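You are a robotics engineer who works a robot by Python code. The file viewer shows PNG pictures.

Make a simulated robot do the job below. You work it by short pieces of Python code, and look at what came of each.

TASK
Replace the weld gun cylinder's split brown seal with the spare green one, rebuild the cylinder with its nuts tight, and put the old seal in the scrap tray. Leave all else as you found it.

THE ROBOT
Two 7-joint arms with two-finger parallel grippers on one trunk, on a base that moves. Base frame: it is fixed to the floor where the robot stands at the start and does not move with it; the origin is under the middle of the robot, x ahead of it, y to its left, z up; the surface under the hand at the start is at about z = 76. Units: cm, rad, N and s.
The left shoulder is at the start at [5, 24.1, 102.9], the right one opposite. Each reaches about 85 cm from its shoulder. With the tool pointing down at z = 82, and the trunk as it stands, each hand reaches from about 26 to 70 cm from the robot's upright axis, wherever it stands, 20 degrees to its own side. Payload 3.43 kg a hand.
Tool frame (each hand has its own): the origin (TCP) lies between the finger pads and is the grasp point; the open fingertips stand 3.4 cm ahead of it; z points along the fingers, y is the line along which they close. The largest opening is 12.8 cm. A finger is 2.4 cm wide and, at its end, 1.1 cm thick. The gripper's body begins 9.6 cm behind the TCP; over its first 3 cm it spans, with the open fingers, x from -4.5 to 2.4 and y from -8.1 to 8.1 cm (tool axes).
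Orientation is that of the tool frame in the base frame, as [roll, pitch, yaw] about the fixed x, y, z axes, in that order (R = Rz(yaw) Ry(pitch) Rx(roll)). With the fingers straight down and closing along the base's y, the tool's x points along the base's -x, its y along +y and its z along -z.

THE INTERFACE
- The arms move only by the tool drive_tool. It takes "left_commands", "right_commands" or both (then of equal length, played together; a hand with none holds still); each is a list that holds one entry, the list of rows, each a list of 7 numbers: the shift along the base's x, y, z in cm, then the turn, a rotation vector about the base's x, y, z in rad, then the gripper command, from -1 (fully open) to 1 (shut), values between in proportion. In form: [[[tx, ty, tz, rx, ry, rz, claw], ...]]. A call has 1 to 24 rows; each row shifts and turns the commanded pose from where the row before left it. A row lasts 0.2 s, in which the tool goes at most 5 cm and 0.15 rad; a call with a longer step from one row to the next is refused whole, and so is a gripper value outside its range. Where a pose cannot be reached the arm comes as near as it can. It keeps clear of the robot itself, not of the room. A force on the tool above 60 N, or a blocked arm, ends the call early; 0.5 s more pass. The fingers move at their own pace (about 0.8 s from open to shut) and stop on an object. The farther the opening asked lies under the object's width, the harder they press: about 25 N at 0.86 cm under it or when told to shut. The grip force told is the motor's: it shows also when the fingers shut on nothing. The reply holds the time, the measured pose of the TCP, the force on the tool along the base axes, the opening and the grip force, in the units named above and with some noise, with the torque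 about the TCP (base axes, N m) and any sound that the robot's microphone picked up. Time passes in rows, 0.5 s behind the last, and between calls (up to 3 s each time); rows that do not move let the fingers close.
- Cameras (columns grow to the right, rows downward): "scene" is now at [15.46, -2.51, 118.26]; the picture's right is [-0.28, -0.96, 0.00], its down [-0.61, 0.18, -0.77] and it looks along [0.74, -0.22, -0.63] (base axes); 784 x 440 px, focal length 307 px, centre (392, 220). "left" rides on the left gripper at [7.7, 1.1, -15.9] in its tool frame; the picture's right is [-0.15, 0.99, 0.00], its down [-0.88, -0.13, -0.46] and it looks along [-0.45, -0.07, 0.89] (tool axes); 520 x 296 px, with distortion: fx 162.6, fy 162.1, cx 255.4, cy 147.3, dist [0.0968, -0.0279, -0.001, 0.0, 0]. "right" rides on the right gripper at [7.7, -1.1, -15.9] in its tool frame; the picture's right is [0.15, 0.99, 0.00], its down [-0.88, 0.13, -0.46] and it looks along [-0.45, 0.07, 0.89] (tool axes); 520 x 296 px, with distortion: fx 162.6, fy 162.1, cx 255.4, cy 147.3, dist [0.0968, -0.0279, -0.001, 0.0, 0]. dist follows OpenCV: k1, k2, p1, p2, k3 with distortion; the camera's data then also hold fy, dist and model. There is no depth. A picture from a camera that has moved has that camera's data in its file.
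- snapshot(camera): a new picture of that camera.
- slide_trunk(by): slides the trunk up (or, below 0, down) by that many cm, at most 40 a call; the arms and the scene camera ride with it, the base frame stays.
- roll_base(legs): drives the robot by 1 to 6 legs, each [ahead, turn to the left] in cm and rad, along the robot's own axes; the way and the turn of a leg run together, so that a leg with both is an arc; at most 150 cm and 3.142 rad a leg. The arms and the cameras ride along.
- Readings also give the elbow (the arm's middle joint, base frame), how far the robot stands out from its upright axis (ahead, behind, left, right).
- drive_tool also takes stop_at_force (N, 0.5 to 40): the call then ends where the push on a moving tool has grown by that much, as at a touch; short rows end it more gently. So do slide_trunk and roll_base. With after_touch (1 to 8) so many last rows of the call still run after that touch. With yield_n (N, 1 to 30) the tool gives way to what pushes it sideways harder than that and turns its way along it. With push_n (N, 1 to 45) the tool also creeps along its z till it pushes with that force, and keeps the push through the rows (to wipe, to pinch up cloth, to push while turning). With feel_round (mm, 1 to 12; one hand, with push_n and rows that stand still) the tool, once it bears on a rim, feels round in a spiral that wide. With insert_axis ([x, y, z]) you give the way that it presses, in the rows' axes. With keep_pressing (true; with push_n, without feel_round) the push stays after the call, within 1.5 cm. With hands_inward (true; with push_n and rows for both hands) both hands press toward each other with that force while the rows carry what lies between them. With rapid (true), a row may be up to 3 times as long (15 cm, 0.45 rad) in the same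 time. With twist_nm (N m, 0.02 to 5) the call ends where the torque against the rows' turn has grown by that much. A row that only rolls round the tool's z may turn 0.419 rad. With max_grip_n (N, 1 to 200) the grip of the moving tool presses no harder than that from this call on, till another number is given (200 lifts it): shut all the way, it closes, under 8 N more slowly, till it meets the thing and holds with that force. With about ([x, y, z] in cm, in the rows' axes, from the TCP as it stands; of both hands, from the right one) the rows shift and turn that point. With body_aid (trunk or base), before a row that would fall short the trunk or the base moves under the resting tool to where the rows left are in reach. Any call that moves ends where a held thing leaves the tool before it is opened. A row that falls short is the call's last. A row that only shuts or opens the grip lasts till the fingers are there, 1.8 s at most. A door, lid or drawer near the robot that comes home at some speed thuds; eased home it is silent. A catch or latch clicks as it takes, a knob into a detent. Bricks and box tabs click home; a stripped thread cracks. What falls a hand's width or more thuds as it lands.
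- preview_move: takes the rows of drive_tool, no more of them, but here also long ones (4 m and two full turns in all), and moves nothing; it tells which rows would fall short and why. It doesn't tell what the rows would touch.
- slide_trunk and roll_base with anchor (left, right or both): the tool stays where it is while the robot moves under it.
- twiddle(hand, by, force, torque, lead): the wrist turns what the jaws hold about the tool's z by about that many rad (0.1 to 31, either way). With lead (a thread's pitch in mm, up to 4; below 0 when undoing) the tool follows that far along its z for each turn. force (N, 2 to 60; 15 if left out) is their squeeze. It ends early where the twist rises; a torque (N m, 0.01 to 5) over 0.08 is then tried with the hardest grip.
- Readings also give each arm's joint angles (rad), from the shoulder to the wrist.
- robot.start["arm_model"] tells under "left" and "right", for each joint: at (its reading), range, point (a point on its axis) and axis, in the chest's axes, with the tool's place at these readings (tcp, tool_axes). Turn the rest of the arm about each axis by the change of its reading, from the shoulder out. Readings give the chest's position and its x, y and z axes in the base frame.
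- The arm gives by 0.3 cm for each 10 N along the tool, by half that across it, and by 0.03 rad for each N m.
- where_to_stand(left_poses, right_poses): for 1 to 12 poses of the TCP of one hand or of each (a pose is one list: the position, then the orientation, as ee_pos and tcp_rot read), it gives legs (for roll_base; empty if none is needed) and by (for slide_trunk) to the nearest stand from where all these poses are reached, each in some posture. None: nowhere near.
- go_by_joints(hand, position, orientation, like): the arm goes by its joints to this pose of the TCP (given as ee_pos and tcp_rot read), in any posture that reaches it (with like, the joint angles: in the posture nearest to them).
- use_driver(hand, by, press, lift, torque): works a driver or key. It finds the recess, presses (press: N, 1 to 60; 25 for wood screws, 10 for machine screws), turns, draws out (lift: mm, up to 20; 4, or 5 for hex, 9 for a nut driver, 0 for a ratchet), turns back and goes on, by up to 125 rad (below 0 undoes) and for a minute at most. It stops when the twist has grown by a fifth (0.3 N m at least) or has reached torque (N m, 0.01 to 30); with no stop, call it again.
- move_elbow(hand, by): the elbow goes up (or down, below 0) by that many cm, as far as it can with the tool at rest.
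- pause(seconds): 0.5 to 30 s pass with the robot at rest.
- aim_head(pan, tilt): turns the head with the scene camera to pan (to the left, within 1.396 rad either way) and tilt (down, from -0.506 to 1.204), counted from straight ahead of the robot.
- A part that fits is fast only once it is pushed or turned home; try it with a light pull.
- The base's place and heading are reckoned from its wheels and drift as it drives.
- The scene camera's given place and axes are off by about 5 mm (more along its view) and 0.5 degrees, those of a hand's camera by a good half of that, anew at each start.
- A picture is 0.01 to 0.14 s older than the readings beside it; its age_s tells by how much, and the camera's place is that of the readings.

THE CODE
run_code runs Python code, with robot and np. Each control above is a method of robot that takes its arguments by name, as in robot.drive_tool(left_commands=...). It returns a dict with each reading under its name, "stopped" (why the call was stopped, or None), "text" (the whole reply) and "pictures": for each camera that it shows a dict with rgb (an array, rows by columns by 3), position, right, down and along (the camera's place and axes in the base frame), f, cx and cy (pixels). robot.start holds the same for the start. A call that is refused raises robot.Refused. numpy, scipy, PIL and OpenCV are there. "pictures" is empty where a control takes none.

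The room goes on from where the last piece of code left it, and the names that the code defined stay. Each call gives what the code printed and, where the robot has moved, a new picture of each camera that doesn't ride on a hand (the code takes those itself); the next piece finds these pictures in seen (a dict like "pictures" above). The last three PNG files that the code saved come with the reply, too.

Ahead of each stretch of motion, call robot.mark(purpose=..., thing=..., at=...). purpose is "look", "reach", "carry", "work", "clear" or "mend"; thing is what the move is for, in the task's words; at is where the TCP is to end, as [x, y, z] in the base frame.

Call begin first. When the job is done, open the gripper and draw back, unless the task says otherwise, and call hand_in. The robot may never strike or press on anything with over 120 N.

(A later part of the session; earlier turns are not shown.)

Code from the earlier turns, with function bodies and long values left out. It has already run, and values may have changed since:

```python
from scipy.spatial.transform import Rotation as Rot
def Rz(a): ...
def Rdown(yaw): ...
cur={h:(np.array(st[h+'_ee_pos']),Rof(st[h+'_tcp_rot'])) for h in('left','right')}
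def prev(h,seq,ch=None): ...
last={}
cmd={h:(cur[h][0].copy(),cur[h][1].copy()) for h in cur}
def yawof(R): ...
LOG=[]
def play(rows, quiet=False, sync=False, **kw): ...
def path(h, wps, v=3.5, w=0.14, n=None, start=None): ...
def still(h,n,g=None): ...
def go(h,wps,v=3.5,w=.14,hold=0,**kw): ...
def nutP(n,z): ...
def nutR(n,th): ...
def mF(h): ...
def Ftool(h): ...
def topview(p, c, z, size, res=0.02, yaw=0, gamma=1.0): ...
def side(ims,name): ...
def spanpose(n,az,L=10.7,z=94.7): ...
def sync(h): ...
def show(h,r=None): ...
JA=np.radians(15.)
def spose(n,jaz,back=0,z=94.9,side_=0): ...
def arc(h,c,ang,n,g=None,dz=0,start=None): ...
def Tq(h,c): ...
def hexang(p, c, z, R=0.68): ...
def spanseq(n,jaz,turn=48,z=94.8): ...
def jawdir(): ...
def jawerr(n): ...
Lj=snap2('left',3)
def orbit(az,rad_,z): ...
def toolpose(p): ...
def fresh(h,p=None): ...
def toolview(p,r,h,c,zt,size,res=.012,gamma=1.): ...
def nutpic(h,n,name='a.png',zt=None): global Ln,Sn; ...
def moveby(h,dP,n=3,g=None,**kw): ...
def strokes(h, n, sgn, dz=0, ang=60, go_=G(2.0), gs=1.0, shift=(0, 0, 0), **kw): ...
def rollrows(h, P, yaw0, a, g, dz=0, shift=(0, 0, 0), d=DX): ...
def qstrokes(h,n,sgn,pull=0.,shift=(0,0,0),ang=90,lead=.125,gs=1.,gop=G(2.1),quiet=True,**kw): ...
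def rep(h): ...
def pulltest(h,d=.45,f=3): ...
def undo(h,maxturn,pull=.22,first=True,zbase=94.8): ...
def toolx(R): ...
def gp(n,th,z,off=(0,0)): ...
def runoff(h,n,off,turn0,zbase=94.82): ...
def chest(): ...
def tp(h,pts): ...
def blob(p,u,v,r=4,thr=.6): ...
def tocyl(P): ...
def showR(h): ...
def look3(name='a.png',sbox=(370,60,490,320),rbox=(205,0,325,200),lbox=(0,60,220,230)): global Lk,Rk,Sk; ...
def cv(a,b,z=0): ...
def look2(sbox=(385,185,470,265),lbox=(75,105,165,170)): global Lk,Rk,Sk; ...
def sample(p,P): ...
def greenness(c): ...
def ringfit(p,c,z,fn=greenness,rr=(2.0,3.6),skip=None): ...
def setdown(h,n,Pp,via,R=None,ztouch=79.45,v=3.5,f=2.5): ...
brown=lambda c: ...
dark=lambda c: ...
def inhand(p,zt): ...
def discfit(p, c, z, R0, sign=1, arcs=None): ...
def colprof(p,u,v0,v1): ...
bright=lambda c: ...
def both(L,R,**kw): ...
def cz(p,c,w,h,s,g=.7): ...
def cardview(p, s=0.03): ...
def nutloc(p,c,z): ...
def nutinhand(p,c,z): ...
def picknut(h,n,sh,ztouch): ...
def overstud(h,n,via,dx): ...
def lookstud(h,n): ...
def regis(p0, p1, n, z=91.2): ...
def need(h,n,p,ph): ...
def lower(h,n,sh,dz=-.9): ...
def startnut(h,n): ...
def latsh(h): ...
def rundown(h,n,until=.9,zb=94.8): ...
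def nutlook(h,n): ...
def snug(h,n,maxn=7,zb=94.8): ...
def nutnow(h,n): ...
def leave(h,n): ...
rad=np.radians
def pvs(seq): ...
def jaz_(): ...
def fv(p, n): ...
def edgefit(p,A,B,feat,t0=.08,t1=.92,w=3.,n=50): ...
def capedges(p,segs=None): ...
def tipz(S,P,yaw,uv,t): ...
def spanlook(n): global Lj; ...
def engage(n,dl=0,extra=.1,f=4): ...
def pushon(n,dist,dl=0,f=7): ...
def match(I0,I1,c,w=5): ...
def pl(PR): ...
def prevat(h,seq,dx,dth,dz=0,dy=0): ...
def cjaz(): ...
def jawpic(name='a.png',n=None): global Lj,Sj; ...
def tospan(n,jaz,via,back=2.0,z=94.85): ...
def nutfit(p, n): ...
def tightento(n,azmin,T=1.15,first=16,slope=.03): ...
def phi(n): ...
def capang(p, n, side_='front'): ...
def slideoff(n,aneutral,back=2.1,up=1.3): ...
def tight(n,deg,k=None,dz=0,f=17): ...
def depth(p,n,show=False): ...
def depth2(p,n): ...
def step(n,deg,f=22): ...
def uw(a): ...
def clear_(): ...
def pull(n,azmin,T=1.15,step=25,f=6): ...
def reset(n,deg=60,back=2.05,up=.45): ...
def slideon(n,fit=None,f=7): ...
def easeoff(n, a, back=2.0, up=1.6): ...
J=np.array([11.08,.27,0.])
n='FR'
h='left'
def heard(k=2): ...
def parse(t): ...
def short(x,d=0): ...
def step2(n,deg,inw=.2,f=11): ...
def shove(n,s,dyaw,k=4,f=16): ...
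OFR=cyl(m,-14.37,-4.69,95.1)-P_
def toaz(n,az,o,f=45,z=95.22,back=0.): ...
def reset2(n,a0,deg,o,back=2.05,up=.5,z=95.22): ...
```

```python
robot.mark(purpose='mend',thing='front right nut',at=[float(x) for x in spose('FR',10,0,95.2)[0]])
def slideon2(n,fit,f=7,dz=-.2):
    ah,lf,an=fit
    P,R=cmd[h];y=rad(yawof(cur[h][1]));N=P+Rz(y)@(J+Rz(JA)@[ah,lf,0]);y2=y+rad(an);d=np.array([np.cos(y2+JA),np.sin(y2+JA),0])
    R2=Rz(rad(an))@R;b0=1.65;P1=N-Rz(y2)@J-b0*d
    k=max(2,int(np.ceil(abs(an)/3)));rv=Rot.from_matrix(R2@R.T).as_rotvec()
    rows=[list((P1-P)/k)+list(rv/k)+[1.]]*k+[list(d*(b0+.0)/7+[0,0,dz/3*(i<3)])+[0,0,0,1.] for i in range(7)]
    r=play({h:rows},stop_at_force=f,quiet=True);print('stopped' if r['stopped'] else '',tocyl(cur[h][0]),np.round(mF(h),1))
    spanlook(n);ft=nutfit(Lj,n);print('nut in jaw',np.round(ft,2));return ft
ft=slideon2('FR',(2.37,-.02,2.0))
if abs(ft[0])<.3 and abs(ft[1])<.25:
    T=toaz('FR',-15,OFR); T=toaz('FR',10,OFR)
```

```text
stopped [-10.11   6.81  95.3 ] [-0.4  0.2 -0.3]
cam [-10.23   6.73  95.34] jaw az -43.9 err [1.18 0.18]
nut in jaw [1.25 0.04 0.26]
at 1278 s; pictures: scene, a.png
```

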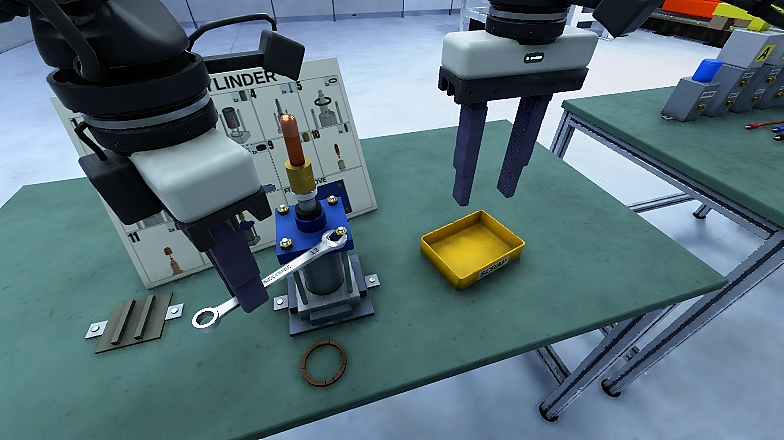

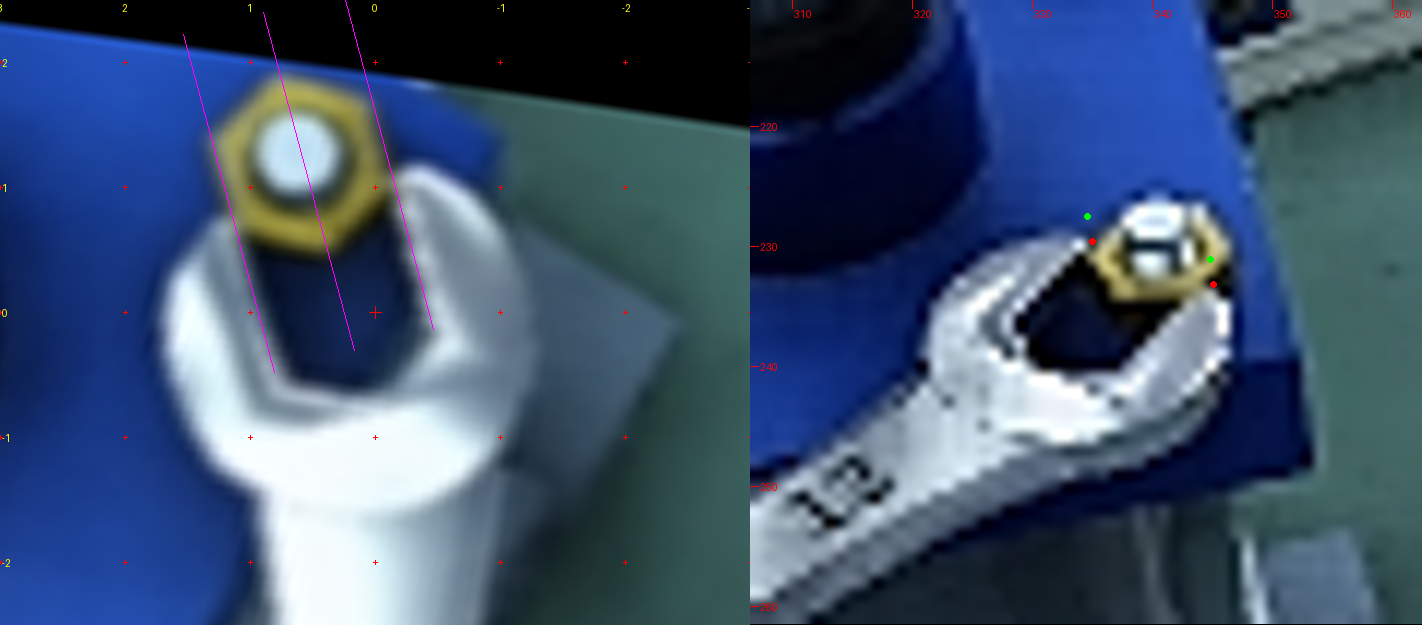

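```python
y=rad(yawof(cur[h][1]))+JA;d=np.array([np.cos(y),np.sin(y),0]);l=np.array([-d[1],d[0],0])
r=play({h:[list(l*.07-d*.03+[0,0,-.08])+[0,0,0,1.]]+[list(d*1.25/6)+[0,0,0,1.]]*6},stop_at_force=9,quiet=True)
print('stopped' if r['stopped'] else '',tocyl(cur[h][0]),np.round(mF(h),1))
spanlook(n);ft=nutfit(Lj,n);print(np.round(ft,2))
if abs(ft[0])<.3 and abs(ft[1])<.25:
    T=toaz('FR',-15,OFR); T=toaz('FR',10,OFR)
```

```text
stopped [-9.65  6.35 94.96] [-0.5  4.1 -0.8]
cam [-9.76  6.4  95.26] jaw az -44.1 err [0.62 0.14]
[ 0.63  0.02 -0.18]
at 1281 s; pictures: scene, a.png
```

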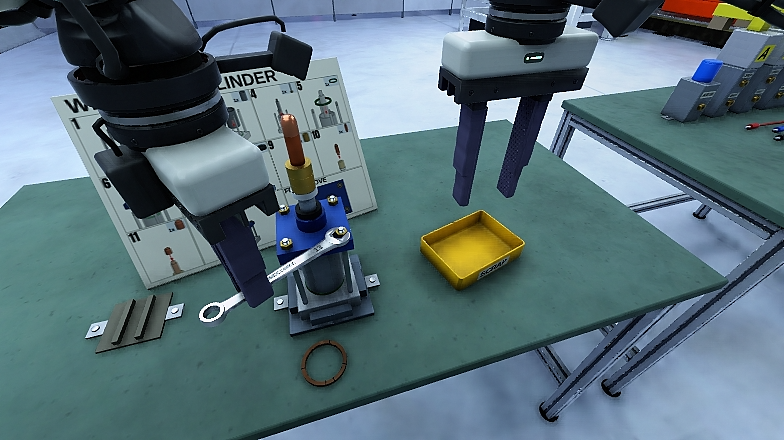

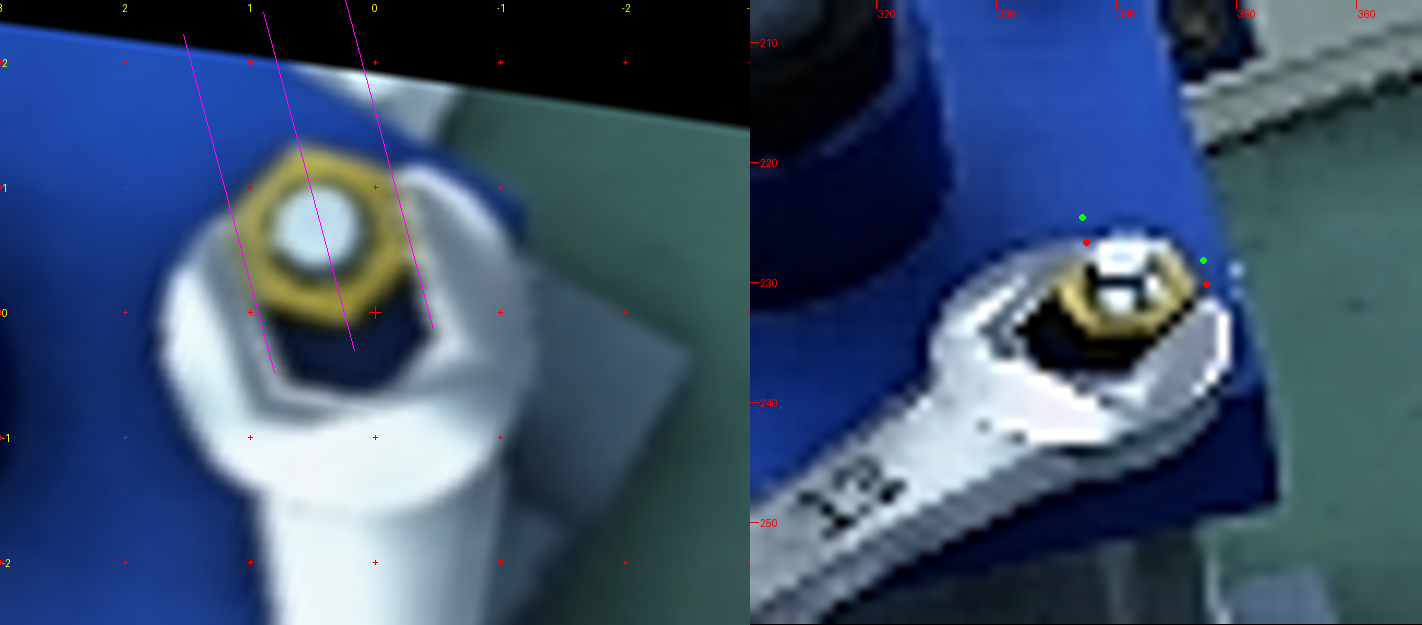

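```python
r=play({h:[list(l*.09+[0,0,.15])+[0,0,0,1.]]+[list(d*.62/4)+[0,0,0,1.]]*4+still(h,1,1.)},stop_at_force=14,quiet=True)
print('stopped' if r['stopped'] else '',tocyl(cur[h][0]),np.round(mF(h),1))
spanlook(n);ft=nutfit(Lj,n);print(np.round(ft,2))
if abs(ft[0])<.3 and abs(ft[1])<.25:
    T=toaz('FR',-15,OFR); T=toaz('FR',10,OFR)
```

```text
stopped [-9.51  6.5  95.17] [-0.8  3.9 -1.2]
cam [-9.51  6.43 95.47] jaw az -44.8 err [0.49 0.06]
[0.65 0.   0.73]
at 1282 s; pictures: scene, a.png
```

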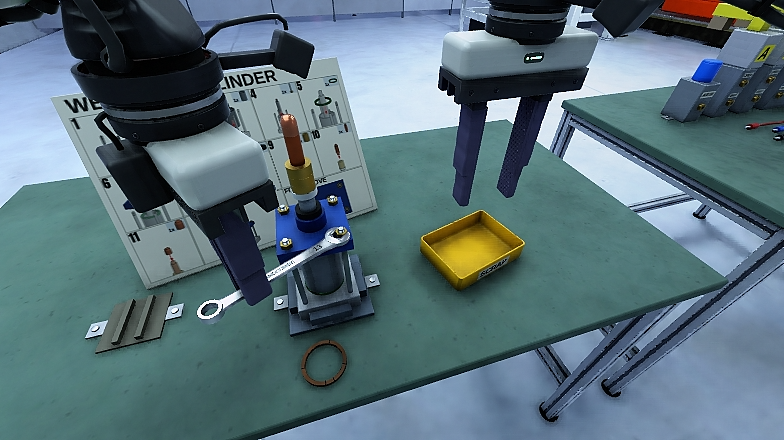

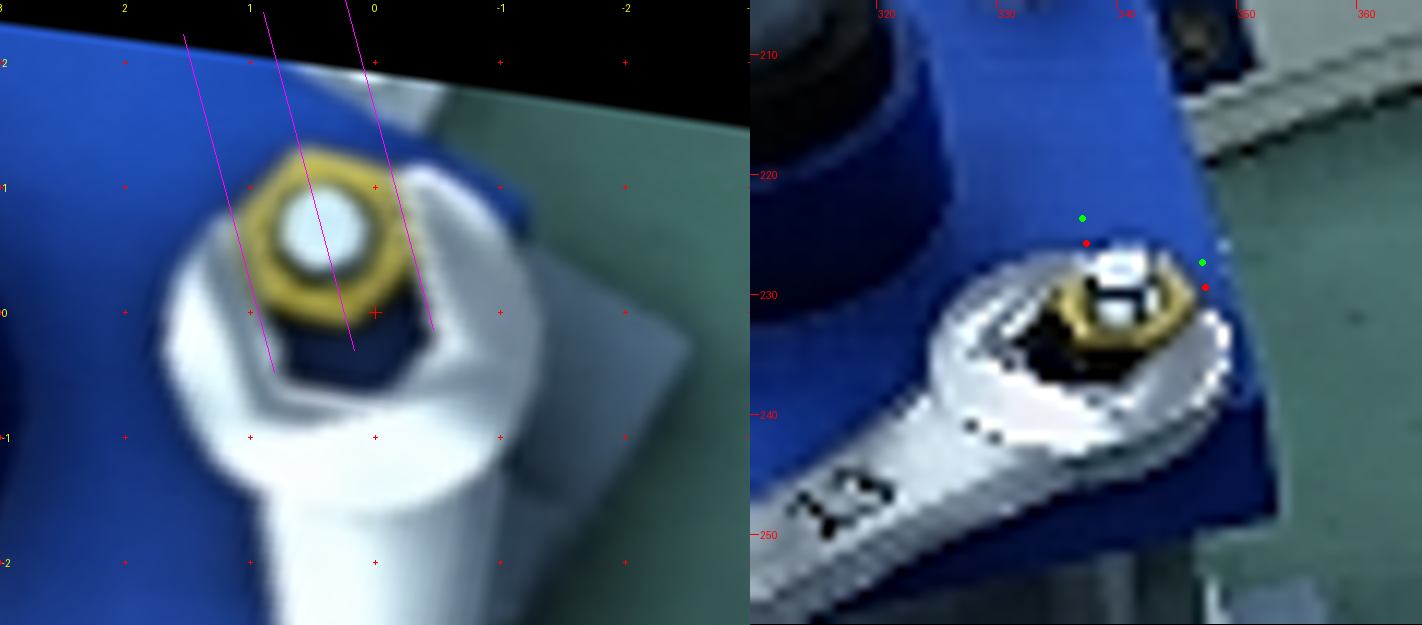

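```python
print('T %.2f'%-Tq(h,nutP(n,0)),last[h+'_moment'],cjaz())
c=cmd[h][0]+Rz(rad(yawof(cmd[h][1])))@(J+Rz(JA)@[.64,0,0])
rows=arc(h,c,rad(-1.7),2)
for rw in rows: rw[0]-=d[0]*.05;rw[1]-=d[1]*.05
r=play({h:rows+[list(d*.72/4)+[0,0,0,1.]]*4+still(h,1,1.)},stop_at_force=12,quiet=True)
print('stopped' if r['stopped'] else '',tocyl(cur[h][0]),np.round(mF(h),1),'T %.2f'%-Tq(h,nutP(n,0)))
spanlook(n);ft=nutfit(Lj,n);print(np.round(ft,2))
if abs(ft[0])<.3 and abs(ft[1])<.25:
    T=toaz('FR',-15,OFR); T=toaz('FR',10,OFR)
```

```text
T -0.06 [0.06, 0.01, 0.0] -44.8978640371696
stopped [-9.03  6.56 95.19] [-1.5  4.1  0.7] T -0.04
cam [-9.03  6.43 95.38] jaw az -46.7 err [0.24 0.09]
[0.53 0.01 1.68]
at 1284 s; pictures: scene, a.png
```

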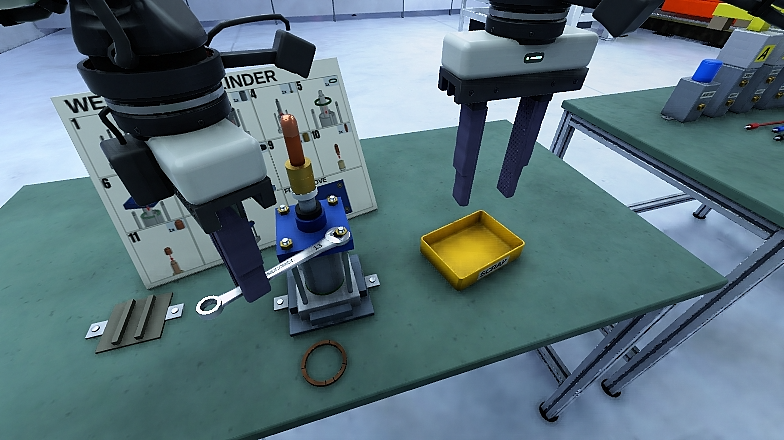

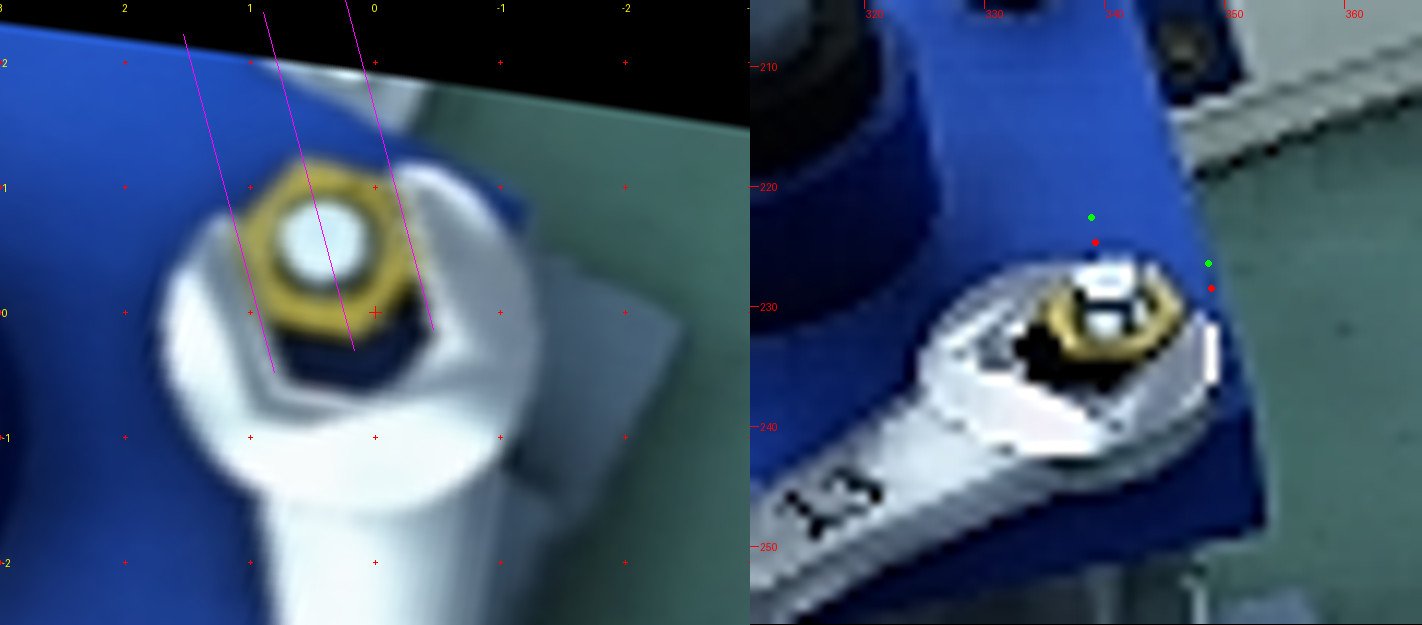

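```python
for i in range(349,len(LOG)):
    d_=parse(LOG[i]);R=Rot.from_euler('xyz',d_['left_tcp_rot']).as_matrix();y_=rad(yawof(R))
    e=Rz(-y_)@Rot.from_matrix(R@Rdown(y_).T).as_rotvec()
    print(i,'tilt about handle/across (deg)',np.round(np.degrees(e[:2]),1),'z',d_['left_ee_pos'][2],'gap',d_['left_finger_gap'])
```

```text
349 tilt about handle/across (deg) [ 0.1 -0.1] z 95.04 gap 1.2
350 tilt about handle/across (deg) [0.2 0.1] z 95.05 gap 1.2
351 tilt about handle/across (deg) [0.1 0.2] z 95.1 gap 1.2
352 tilt about handle/across (deg) [-2.   0.2] z 95.38 gap 1.44
353 tilt about handle/across (deg) [-2.2 -0.4] z 95.34 gap 1.45
354 tilt about handle/across (deg) [-2.2 -0.6] z 95.38 gap 1.49
355 tilt about handle/across (deg) [-2.2 -0.7] z 95.3 gap 1.5
356 tilt about handle/across (deg) [-3.  -0.4] z 95.21 gap 1.47
357 tilt about handle/across (deg) [-4.8 -0.9] z 95.42 gap 1.77
358 tilt about handle/across (deg) [-4.9 -0.4] z 95.36 gap 1.52
359 tilt about handle/across (deg) [-5.2 -0.7] z 95.45 gap 1.53
360 tilt about handle/across (deg) [-0.8 -0.8] z 95.25 gap 1.41
361 tilt about handle/across (deg) [-0.9 -0.5] z 95.2 gap 1.39
362 tilt about handle/across (deg) [-0.8 -0.3] z 95.03 gap 1.36
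363 tilt about handle/across (deg) [-2.8 -0.2] z 95.06 gap 1.19
364 tilt about handle/across (deg) [ 0.5 -0.2] z 95.39 gap 1.19
365 tilt about handle/across (deg) [ 0.3 -0.1] z 95.3 gap 1.19
366 tilt about handle/across (deg) [0.3 0.4] z 94.96 gap 1.19
367 tilt about handle/across (deg) [0.2 1.3] z 95.17 gap 1.19
368 tilt about handle/across (deg) [-0.3  1.8] z 95.19 gap 1.19
at 1284 s; pictures: none, as the robot has not moved
```

```python
y0=rad(yawof(cur[h][1]));ex=Rz(y0)@[1,0,0];ey=Rz(y0)@[0,1,0]
y=y0+JA;d=np.array([np.cos(y),np.sin(y),0]);l=np.array([-d[1],d[0],0])
rv=ey*rad(-1.7)+ex*rad(-1.1)
sh=np.cross(ex*rad(-1.1),[0,0,3.5])-d*.2
rows=[list(sh/2)+list(rv/2)+[1.]]*2+[list(d*.62/4)+[0,0,0,1.]]*4+still(h,2,1.)
r=play({h:rows},stop_at_force=20,quiet=True)
print('stopped' if r['stopped'] else '',tocyl(cur[h][0]),np.round(mF(h),1),'T %.2f'%-Tq(h,nutP(n,0)),last[h+'_moment'])
def tl_():
    R=cur[h][1];y_=rad(yawof(R));return np.round(np.degrees((Rz(-y_)@Rot.from_matrix(R@Rdown(y_).T).as_rotvec())[:2]),1)
spanlook(n);ft=nutfit(Lj,n);print(np.round(ft,2),tl_())
```

```text
[-8.67  6.35 95.1 ] [-1.2  3.2 -0.1] T -0.02 [0.07, -0.01, -0.06]
cam [-8.72  6.27 95.26] jaw az -46.8 err [-0.08 -0.  ]
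[-0.    0.01  1.53] [-1.4  0. ]
at 1286 s; pictures: scene, a.png
```

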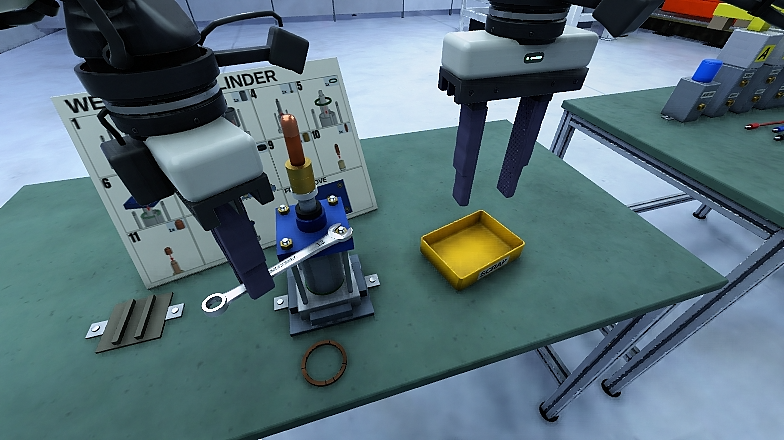

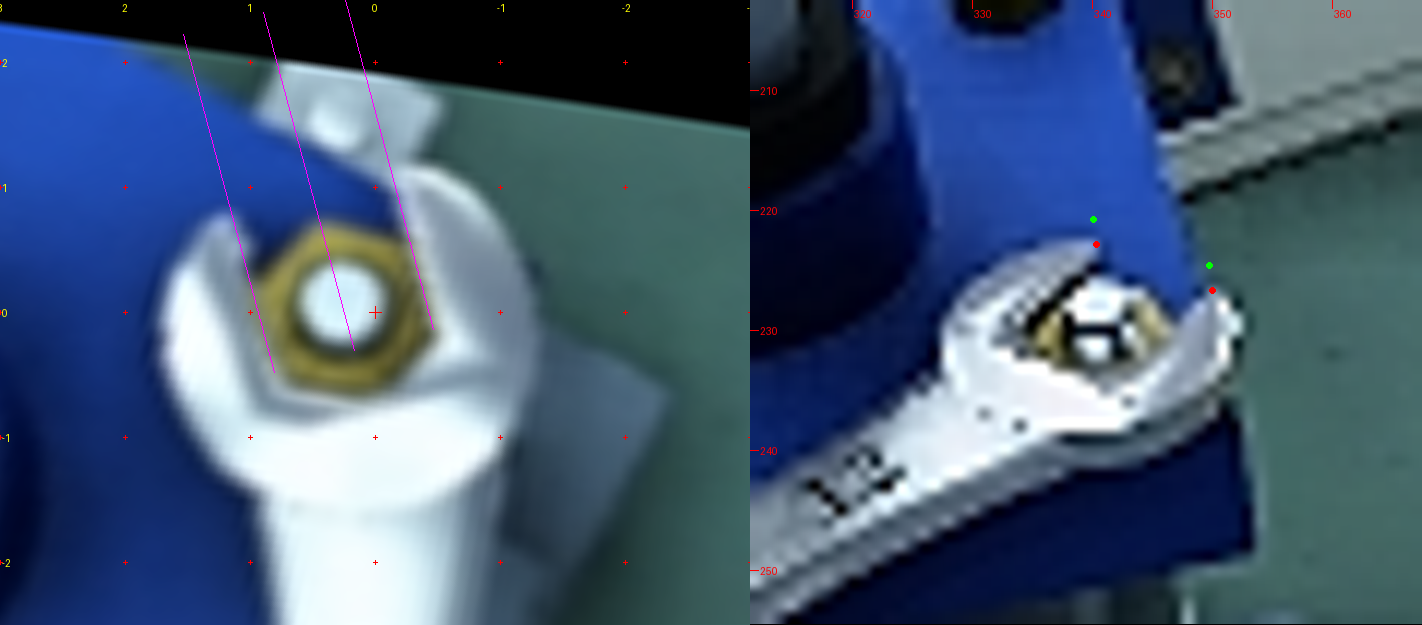

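```python
robot.mark(purpose='mend',thing='front right nut',at=[float(x) for x in spose('FR',30,0,95.1)[0]])
T=toaz('FR',8,OFR,z=95.08); T=toaz('FR',28,OFR,z=95.08)
```

```text
jaw az 7.0 T -2.00 Frad -1.6 Fz 0.2  [-14.3   -1.71  95.03] gap 1.26
nut (np.float64(1.6), array([-0.11, -0.33, -5.38])) []
jaw az 26.9 T -1.75 Frad -1.1 Fz -0.1  [-14.15  -5.67  94.96] gap 1.25
nut (np.float64(22.4), array([-0.1 , -0.27, -4.39])) []
at 1293 s; pictures: scene, a.png
```

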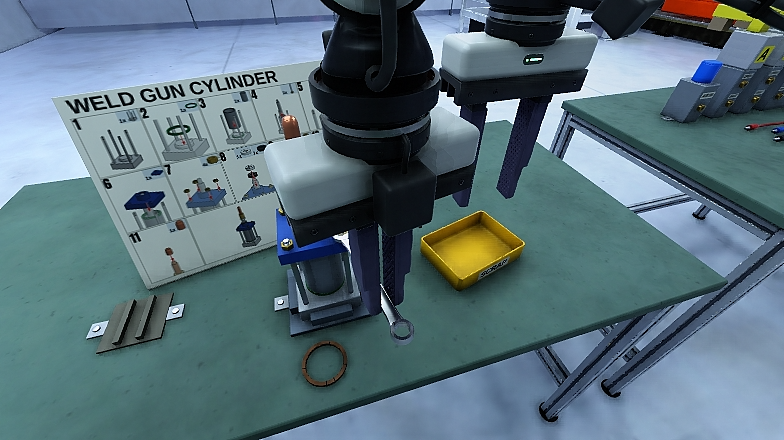

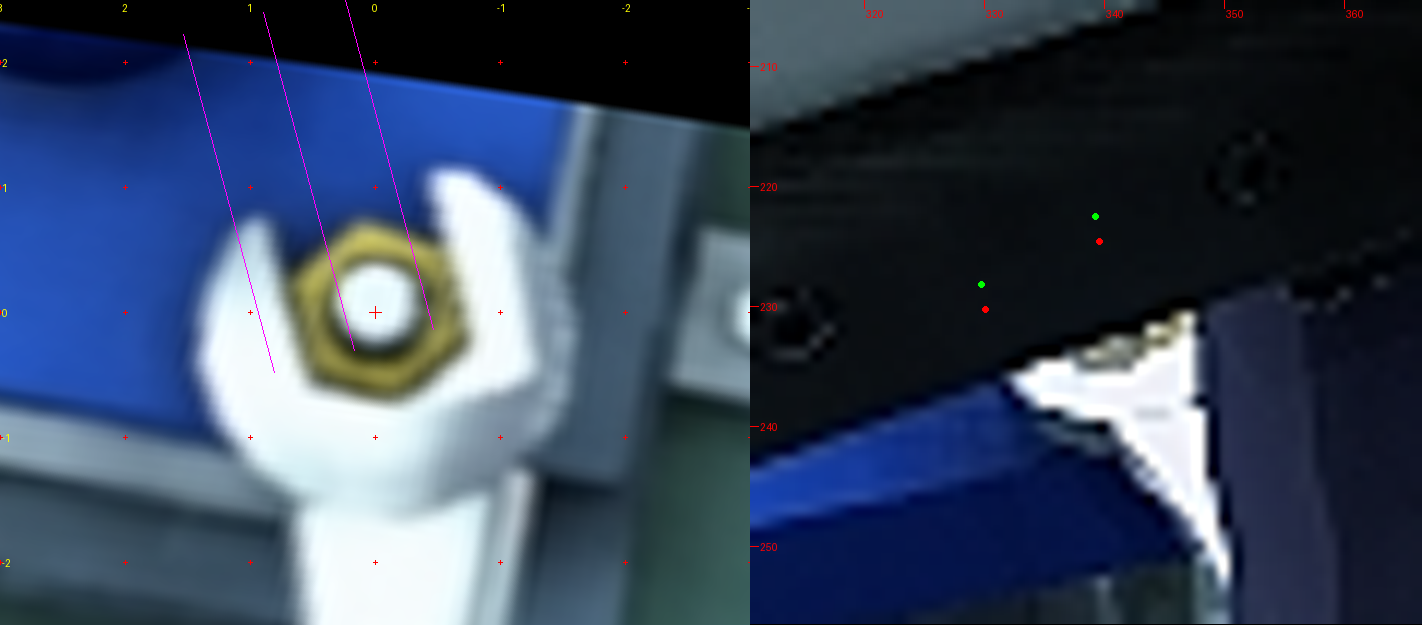

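```python
for az in (34,38,42):
    P,R=spose('FR',az,0,95.08)
    print(az,prev('left',[(P+OFR,R)])['text'][:300].replace('\n',' | '))
print(tocyl(cur['right'][0]),yawof(cur['right'][1]))
```

```text
34 every row is in reach
38 every row is in reach
42 every row is in reach
[ -5.   -21.13  97.94] 165.75669013134714
at 1293 s; pictures: scene
```

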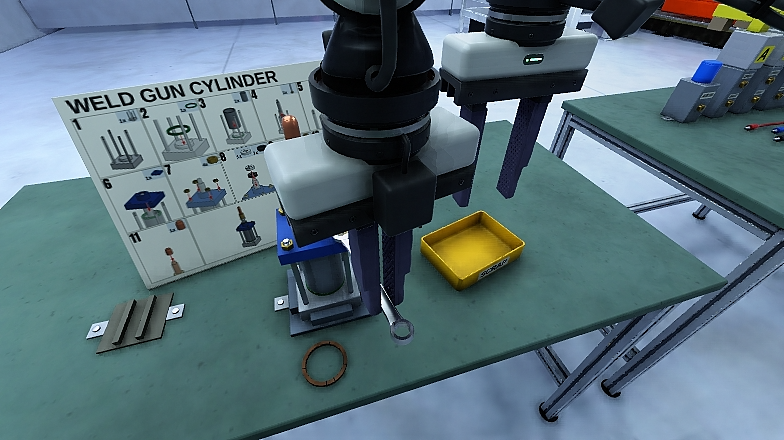

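```python
T=toaz('FR',40,OFR,z=95.08)
```

```text
jaw az 39.0 T -1.51 Frad 0.4 Fz -0.4  [-13.45  -7.9   95.02] gap 1.24
nut (np.float64(35.0), array([-0.07, -0.25, -3.98])) []
at 1294 s; pictures: scene, a.png
```

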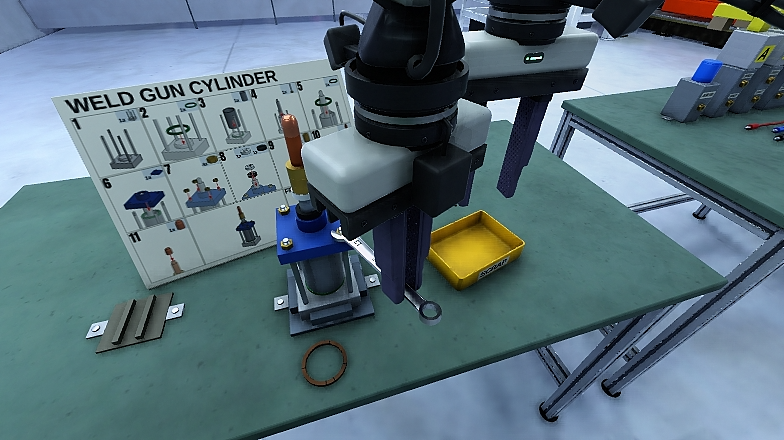

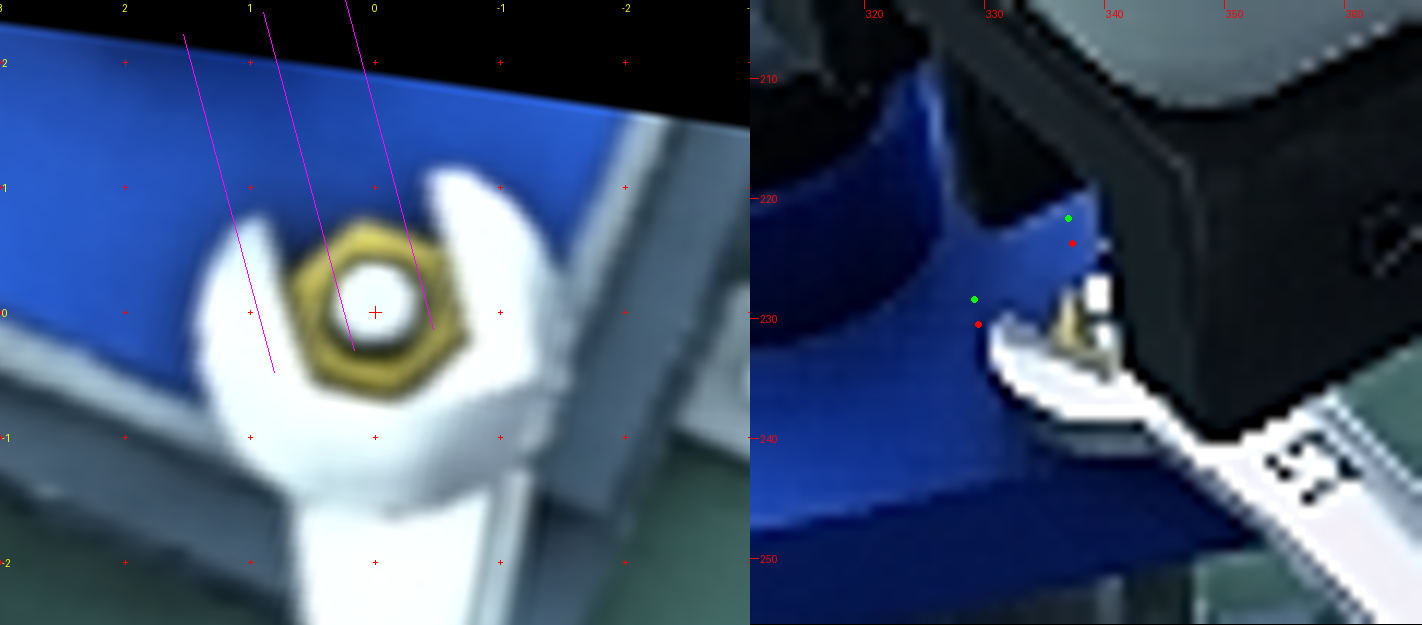

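```python
T=toaz('FR',33.6,OFR,z=95.08)
if abs(T)<.45:
    robot.mark(purpose='mend',thing='front right nut',at=[float(x) for x in spose('FR',-26.5,2,95.3)[0]])
    a0=jaz_()+nutfit(Lj,n)[2]-1.5;print('a0',a0,'cmd-meas',cjaz()-jaz_())
    ft=reset2('FR',a0+.5,-60,OFR,z=95.1);print(tl_())
```

```text
jaw az 33.5 T 0.04 Frad 0.2 Fz -0.2  [-13.75  -7.14  95.13] gap 1.22
nut (np.float64(34.4), array([0.  , 0.02, 0.65])) []
a0 32.86568083007929 cmd-meas -0.11709570856723417
 [-13.73   4.83  95.23] [ 0.3 -0.3 -1. ]
cam [-13.71   4.76  95.56] jaw az -26.3 err [ 2.13 -0.02]
[ 2.18 -0.08  2.77]
[ 0.1 -0.2]
at 1302 s; pictures: scene, a.png
```

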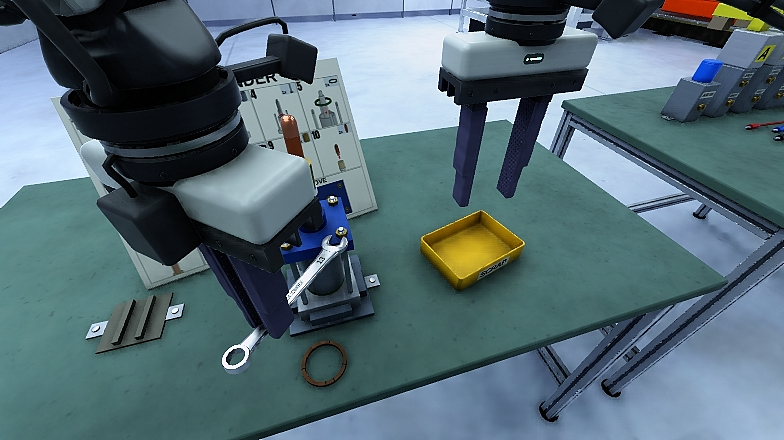

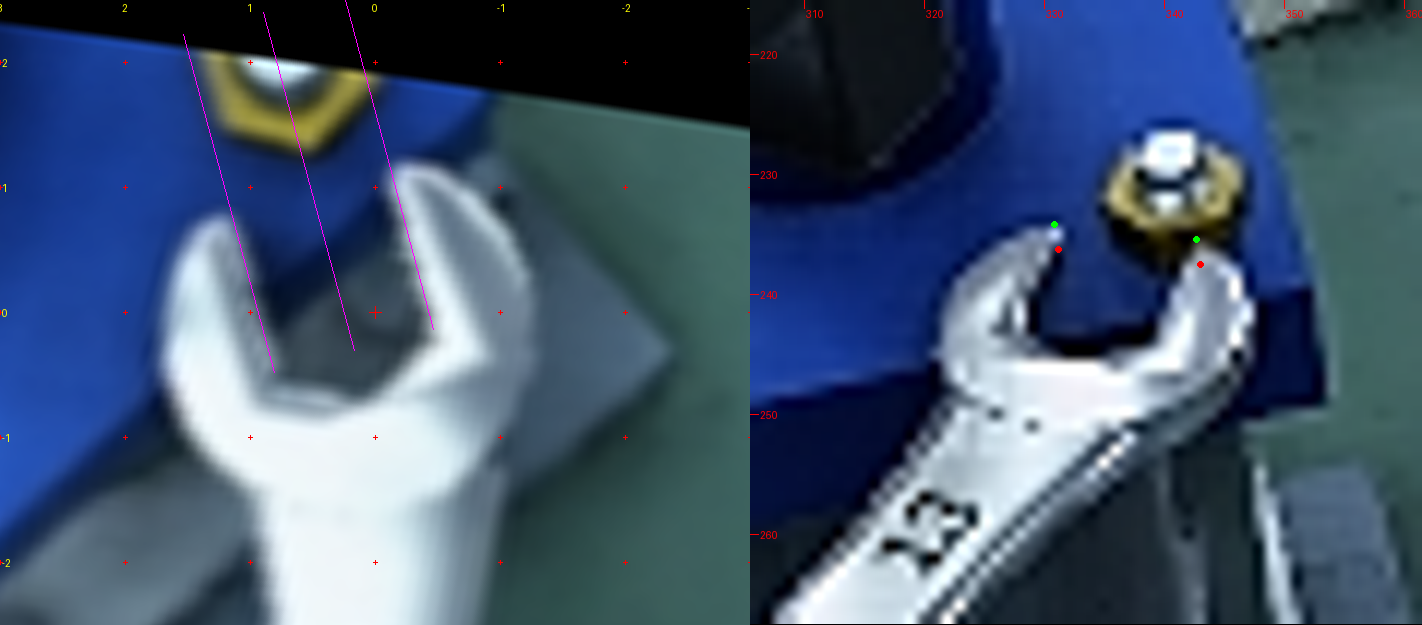

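```python
robot.mark(purpose='mend',thing='front right nut',at=[float(x) for x in spose('FR',40,0,95.1)[0]])
ft=slideon2('FR',(2.16,-.03,0.),f=10,dz=-.12)
if abs(ft[0])<.3 and abs(ft[1])<.25:
    T=toaz('FR',8,OFR,z=95.1); T=toaz('FR',40,OFR,z=95.1)
```

```text
stopped [-12.88   4.44  95.15] [-3.5  3.9  0.5]
cam [-12.95   4.36  95.27] jaw az -26.6 err [1.28 0.06]
nut in jaw [ 1.35 -0.04  1.67]
at 1304 s; pictures: scene, a.png
```

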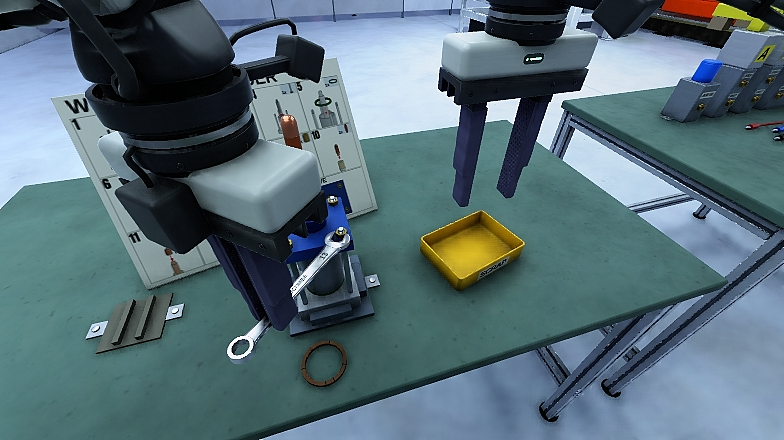

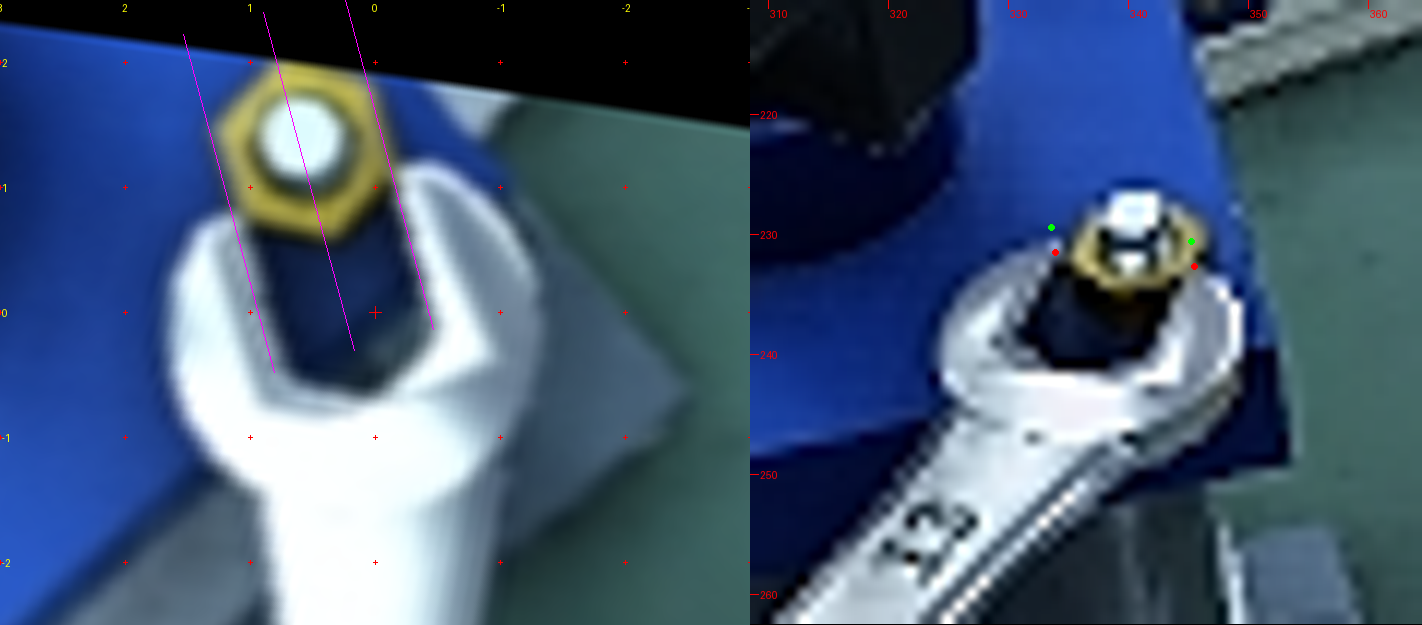

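```python
def pushhome(n,lat,dist,f=12):
    y0=rad(yawof(cur[h][1]));y=y0+JA;d=np.array([np.cos(y),np.sin(y),0]);l=np.array([-d[1],d[0],0])
    rv=Rot.from_matrix(Rdown(y0)@cur[h][1].T).as_rotvec()
    if np.linalg.norm(rv)<rad(.5): rv=rv*0
    k=max(3,int(dist/.2))
    r=play({h:[list(l*lat-d*.04)+list(rv)+[1.]]+[list(d*dist/k)+[0,0,0,1.]]*k+still(h,1,1.)},stop_at_force=f,quiet=True)
    print('stopped' if r['stopped'] else '',tocyl(cur[h][0]),np.round(mF(h),1),tl_())
    spanlook(n);ft=nutfit(Lj,n);print(np.round(ft,2));return ft
print(tl_())
ft=pushhome('FR',-.07,1.3)
if abs(ft[0])<.3 and abs(ft[1])<.25:
    T=toaz('FR',8,OFR,z=95.1); T=toaz('FR',40,OFR,z=95.1)
```

```text
[0.3 0.3]
stopped [-12.89   4.4   95.13] [-1.6  3.5 -0.3] [0.4 0.6]
cam [-12.97   4.35  95.3 ] jaw az -26.7 err [1.3  0.11]
[ 1.38 -0.01  3.51]
at 1305 s; pictures: scene, a.png
```

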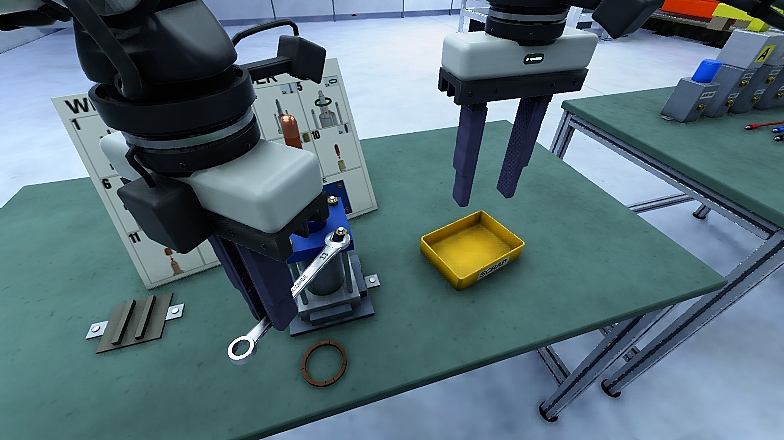

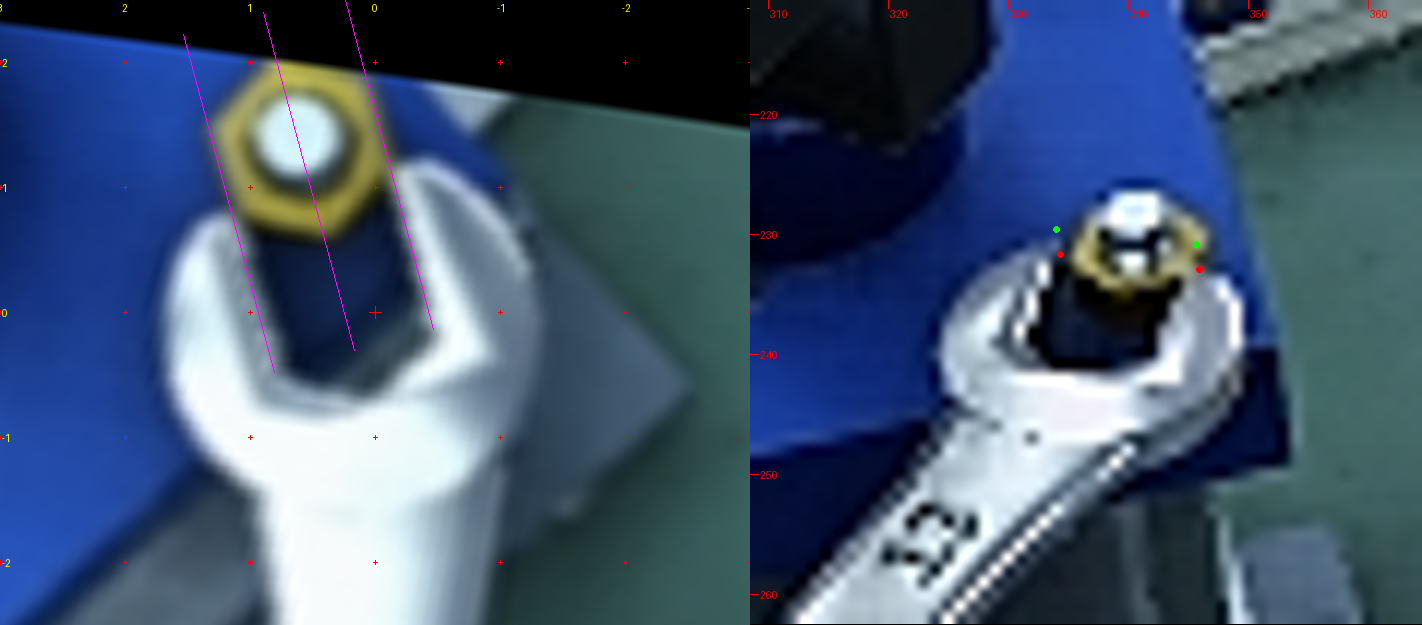

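```python
def pushhome(n,lat,dist,f=12,up=0,backoff=.04):
    y0=rad(yawof(cur[h][1]));y=y0+JA;d=np.array([np.cos(y),np.sin(y),0]);l=np.array([-d[1],d[0],0])
    rv=Rot.from_matrix(Rdown(y0)@cur[h][1].T).as_rotvec()
    if np.linalg.norm(rv)<rad(.5): rv=rv*0
    k=max(3,int(dist/.2))
    r=play({h:[list(l*lat-d*backoff+[0,0,up])+list(rv)+[1.]]+still(h,1,1.)+[list(d*dist/k)+[0,0,0,1.]]*k+still(h,1,1.)},stop_at_force=f,quiet=True)
    print('stopped' if r['stopped'] else '',tocyl(cur[h][0]),np.round(mF(h),1),tl_())
    spanlook(n);ft=nutfit(Lj,n);print(np.round(ft,2));return ft
ft=pushhome('FR',.0,1.5,up=.17,backoff=.2)
if abs(ft[0])<.3 and abs(ft[1])<.25:
    T=toaz('FR',8,OFR,z=95.2); T=toaz('FR',40,OFR,z=95.2)
```

```text
[-11.64   3.62  95.17] [-0.2  0.   0.1] [-0.  -0.9]
cam [-11.68   3.54  95.39] jaw az -26.7 err [-0.22  0.26]
[-0.21  0.18  0.11]
jaw az 8.1 T 0.00 Frad 0.1 Fz -0.2  [-14.36  -2.4   95.05] gap 1.22
nut (np.float64(34.0), array([ 0.01,  0.08, 25.85])) []
jaw az 40.1 T 0.03 Frad -0.2 Fz -0.5  [-13.13  -8.43  95.11] gap 1.22
nut (np.float64(34.4), array([-0.05,  0.04, -5.79])) []
at 1314 s; pictures: scene, a.png
```

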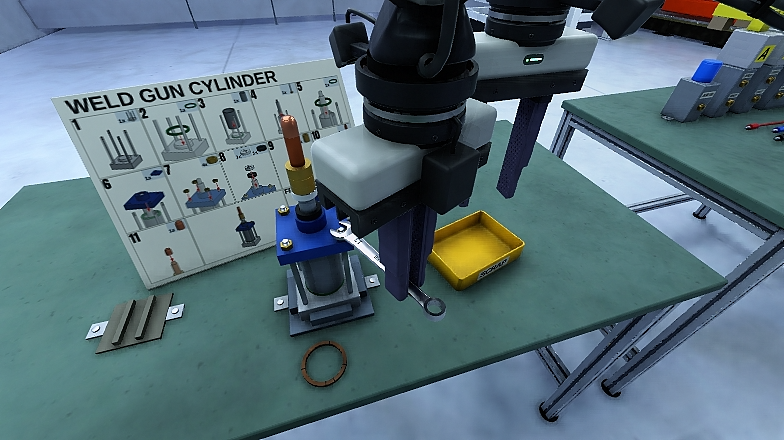

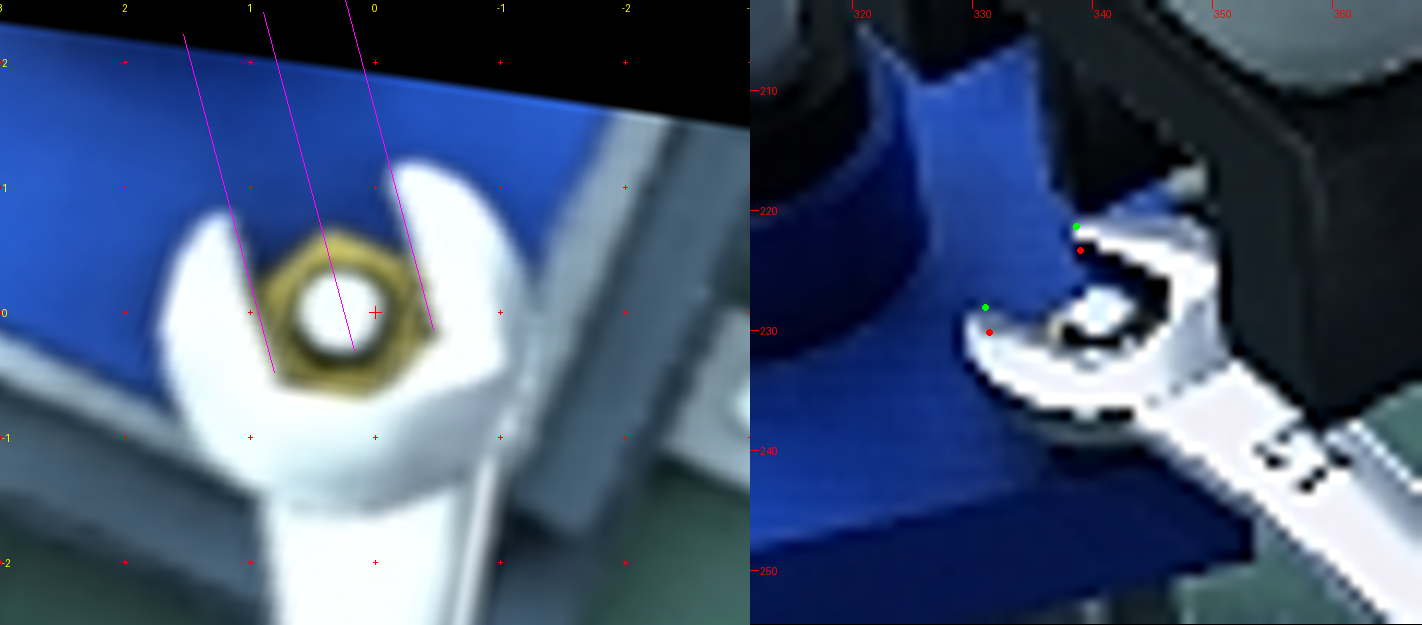

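```python
def sp_(a,b,z): Q,Rq=spose('FR',a,b,z);return Q+OFR,Rq,1.
print(tl_(),np.round(np.degrees(Rot.from_matrix(cmd[h][1]@cur[h][1].T).as_rotvec()),1))
robot.mark(purpose='mend',thing='front right nut',at=[float(x) for x in sp_(-26.4,1.9,94.8)[0]])
r=go(h,[sp_(30,.9,95.25),sp_(10,2.0,95.25),sp_(-15,2.2,95.1),sp_(-26.4,1.85,94.8)],hold=2,quiet=True,v=2.5,stop_at_force=10)
print('stopped' if r['stopped'] else '',tocyl(cur[h][0]),np.round(mF(h),1),tl_())
spanlook(n);ft=nutfit(Lj,n);print(np.round(ft,2))
```

```text
[-0.3 -0.9] [ 0.1  0.8 -0.2]
 [-13.5    4.47  94.8 ] [ 0.5  0.  -0.8] [-0.3 -1. ]
cam [-13.61   4.56  95.01] jaw az -26.3 err [1.95 0.11]
[ 1.82  0.1  -2.76]
at 1320 s; pictures: scene, a.png
```

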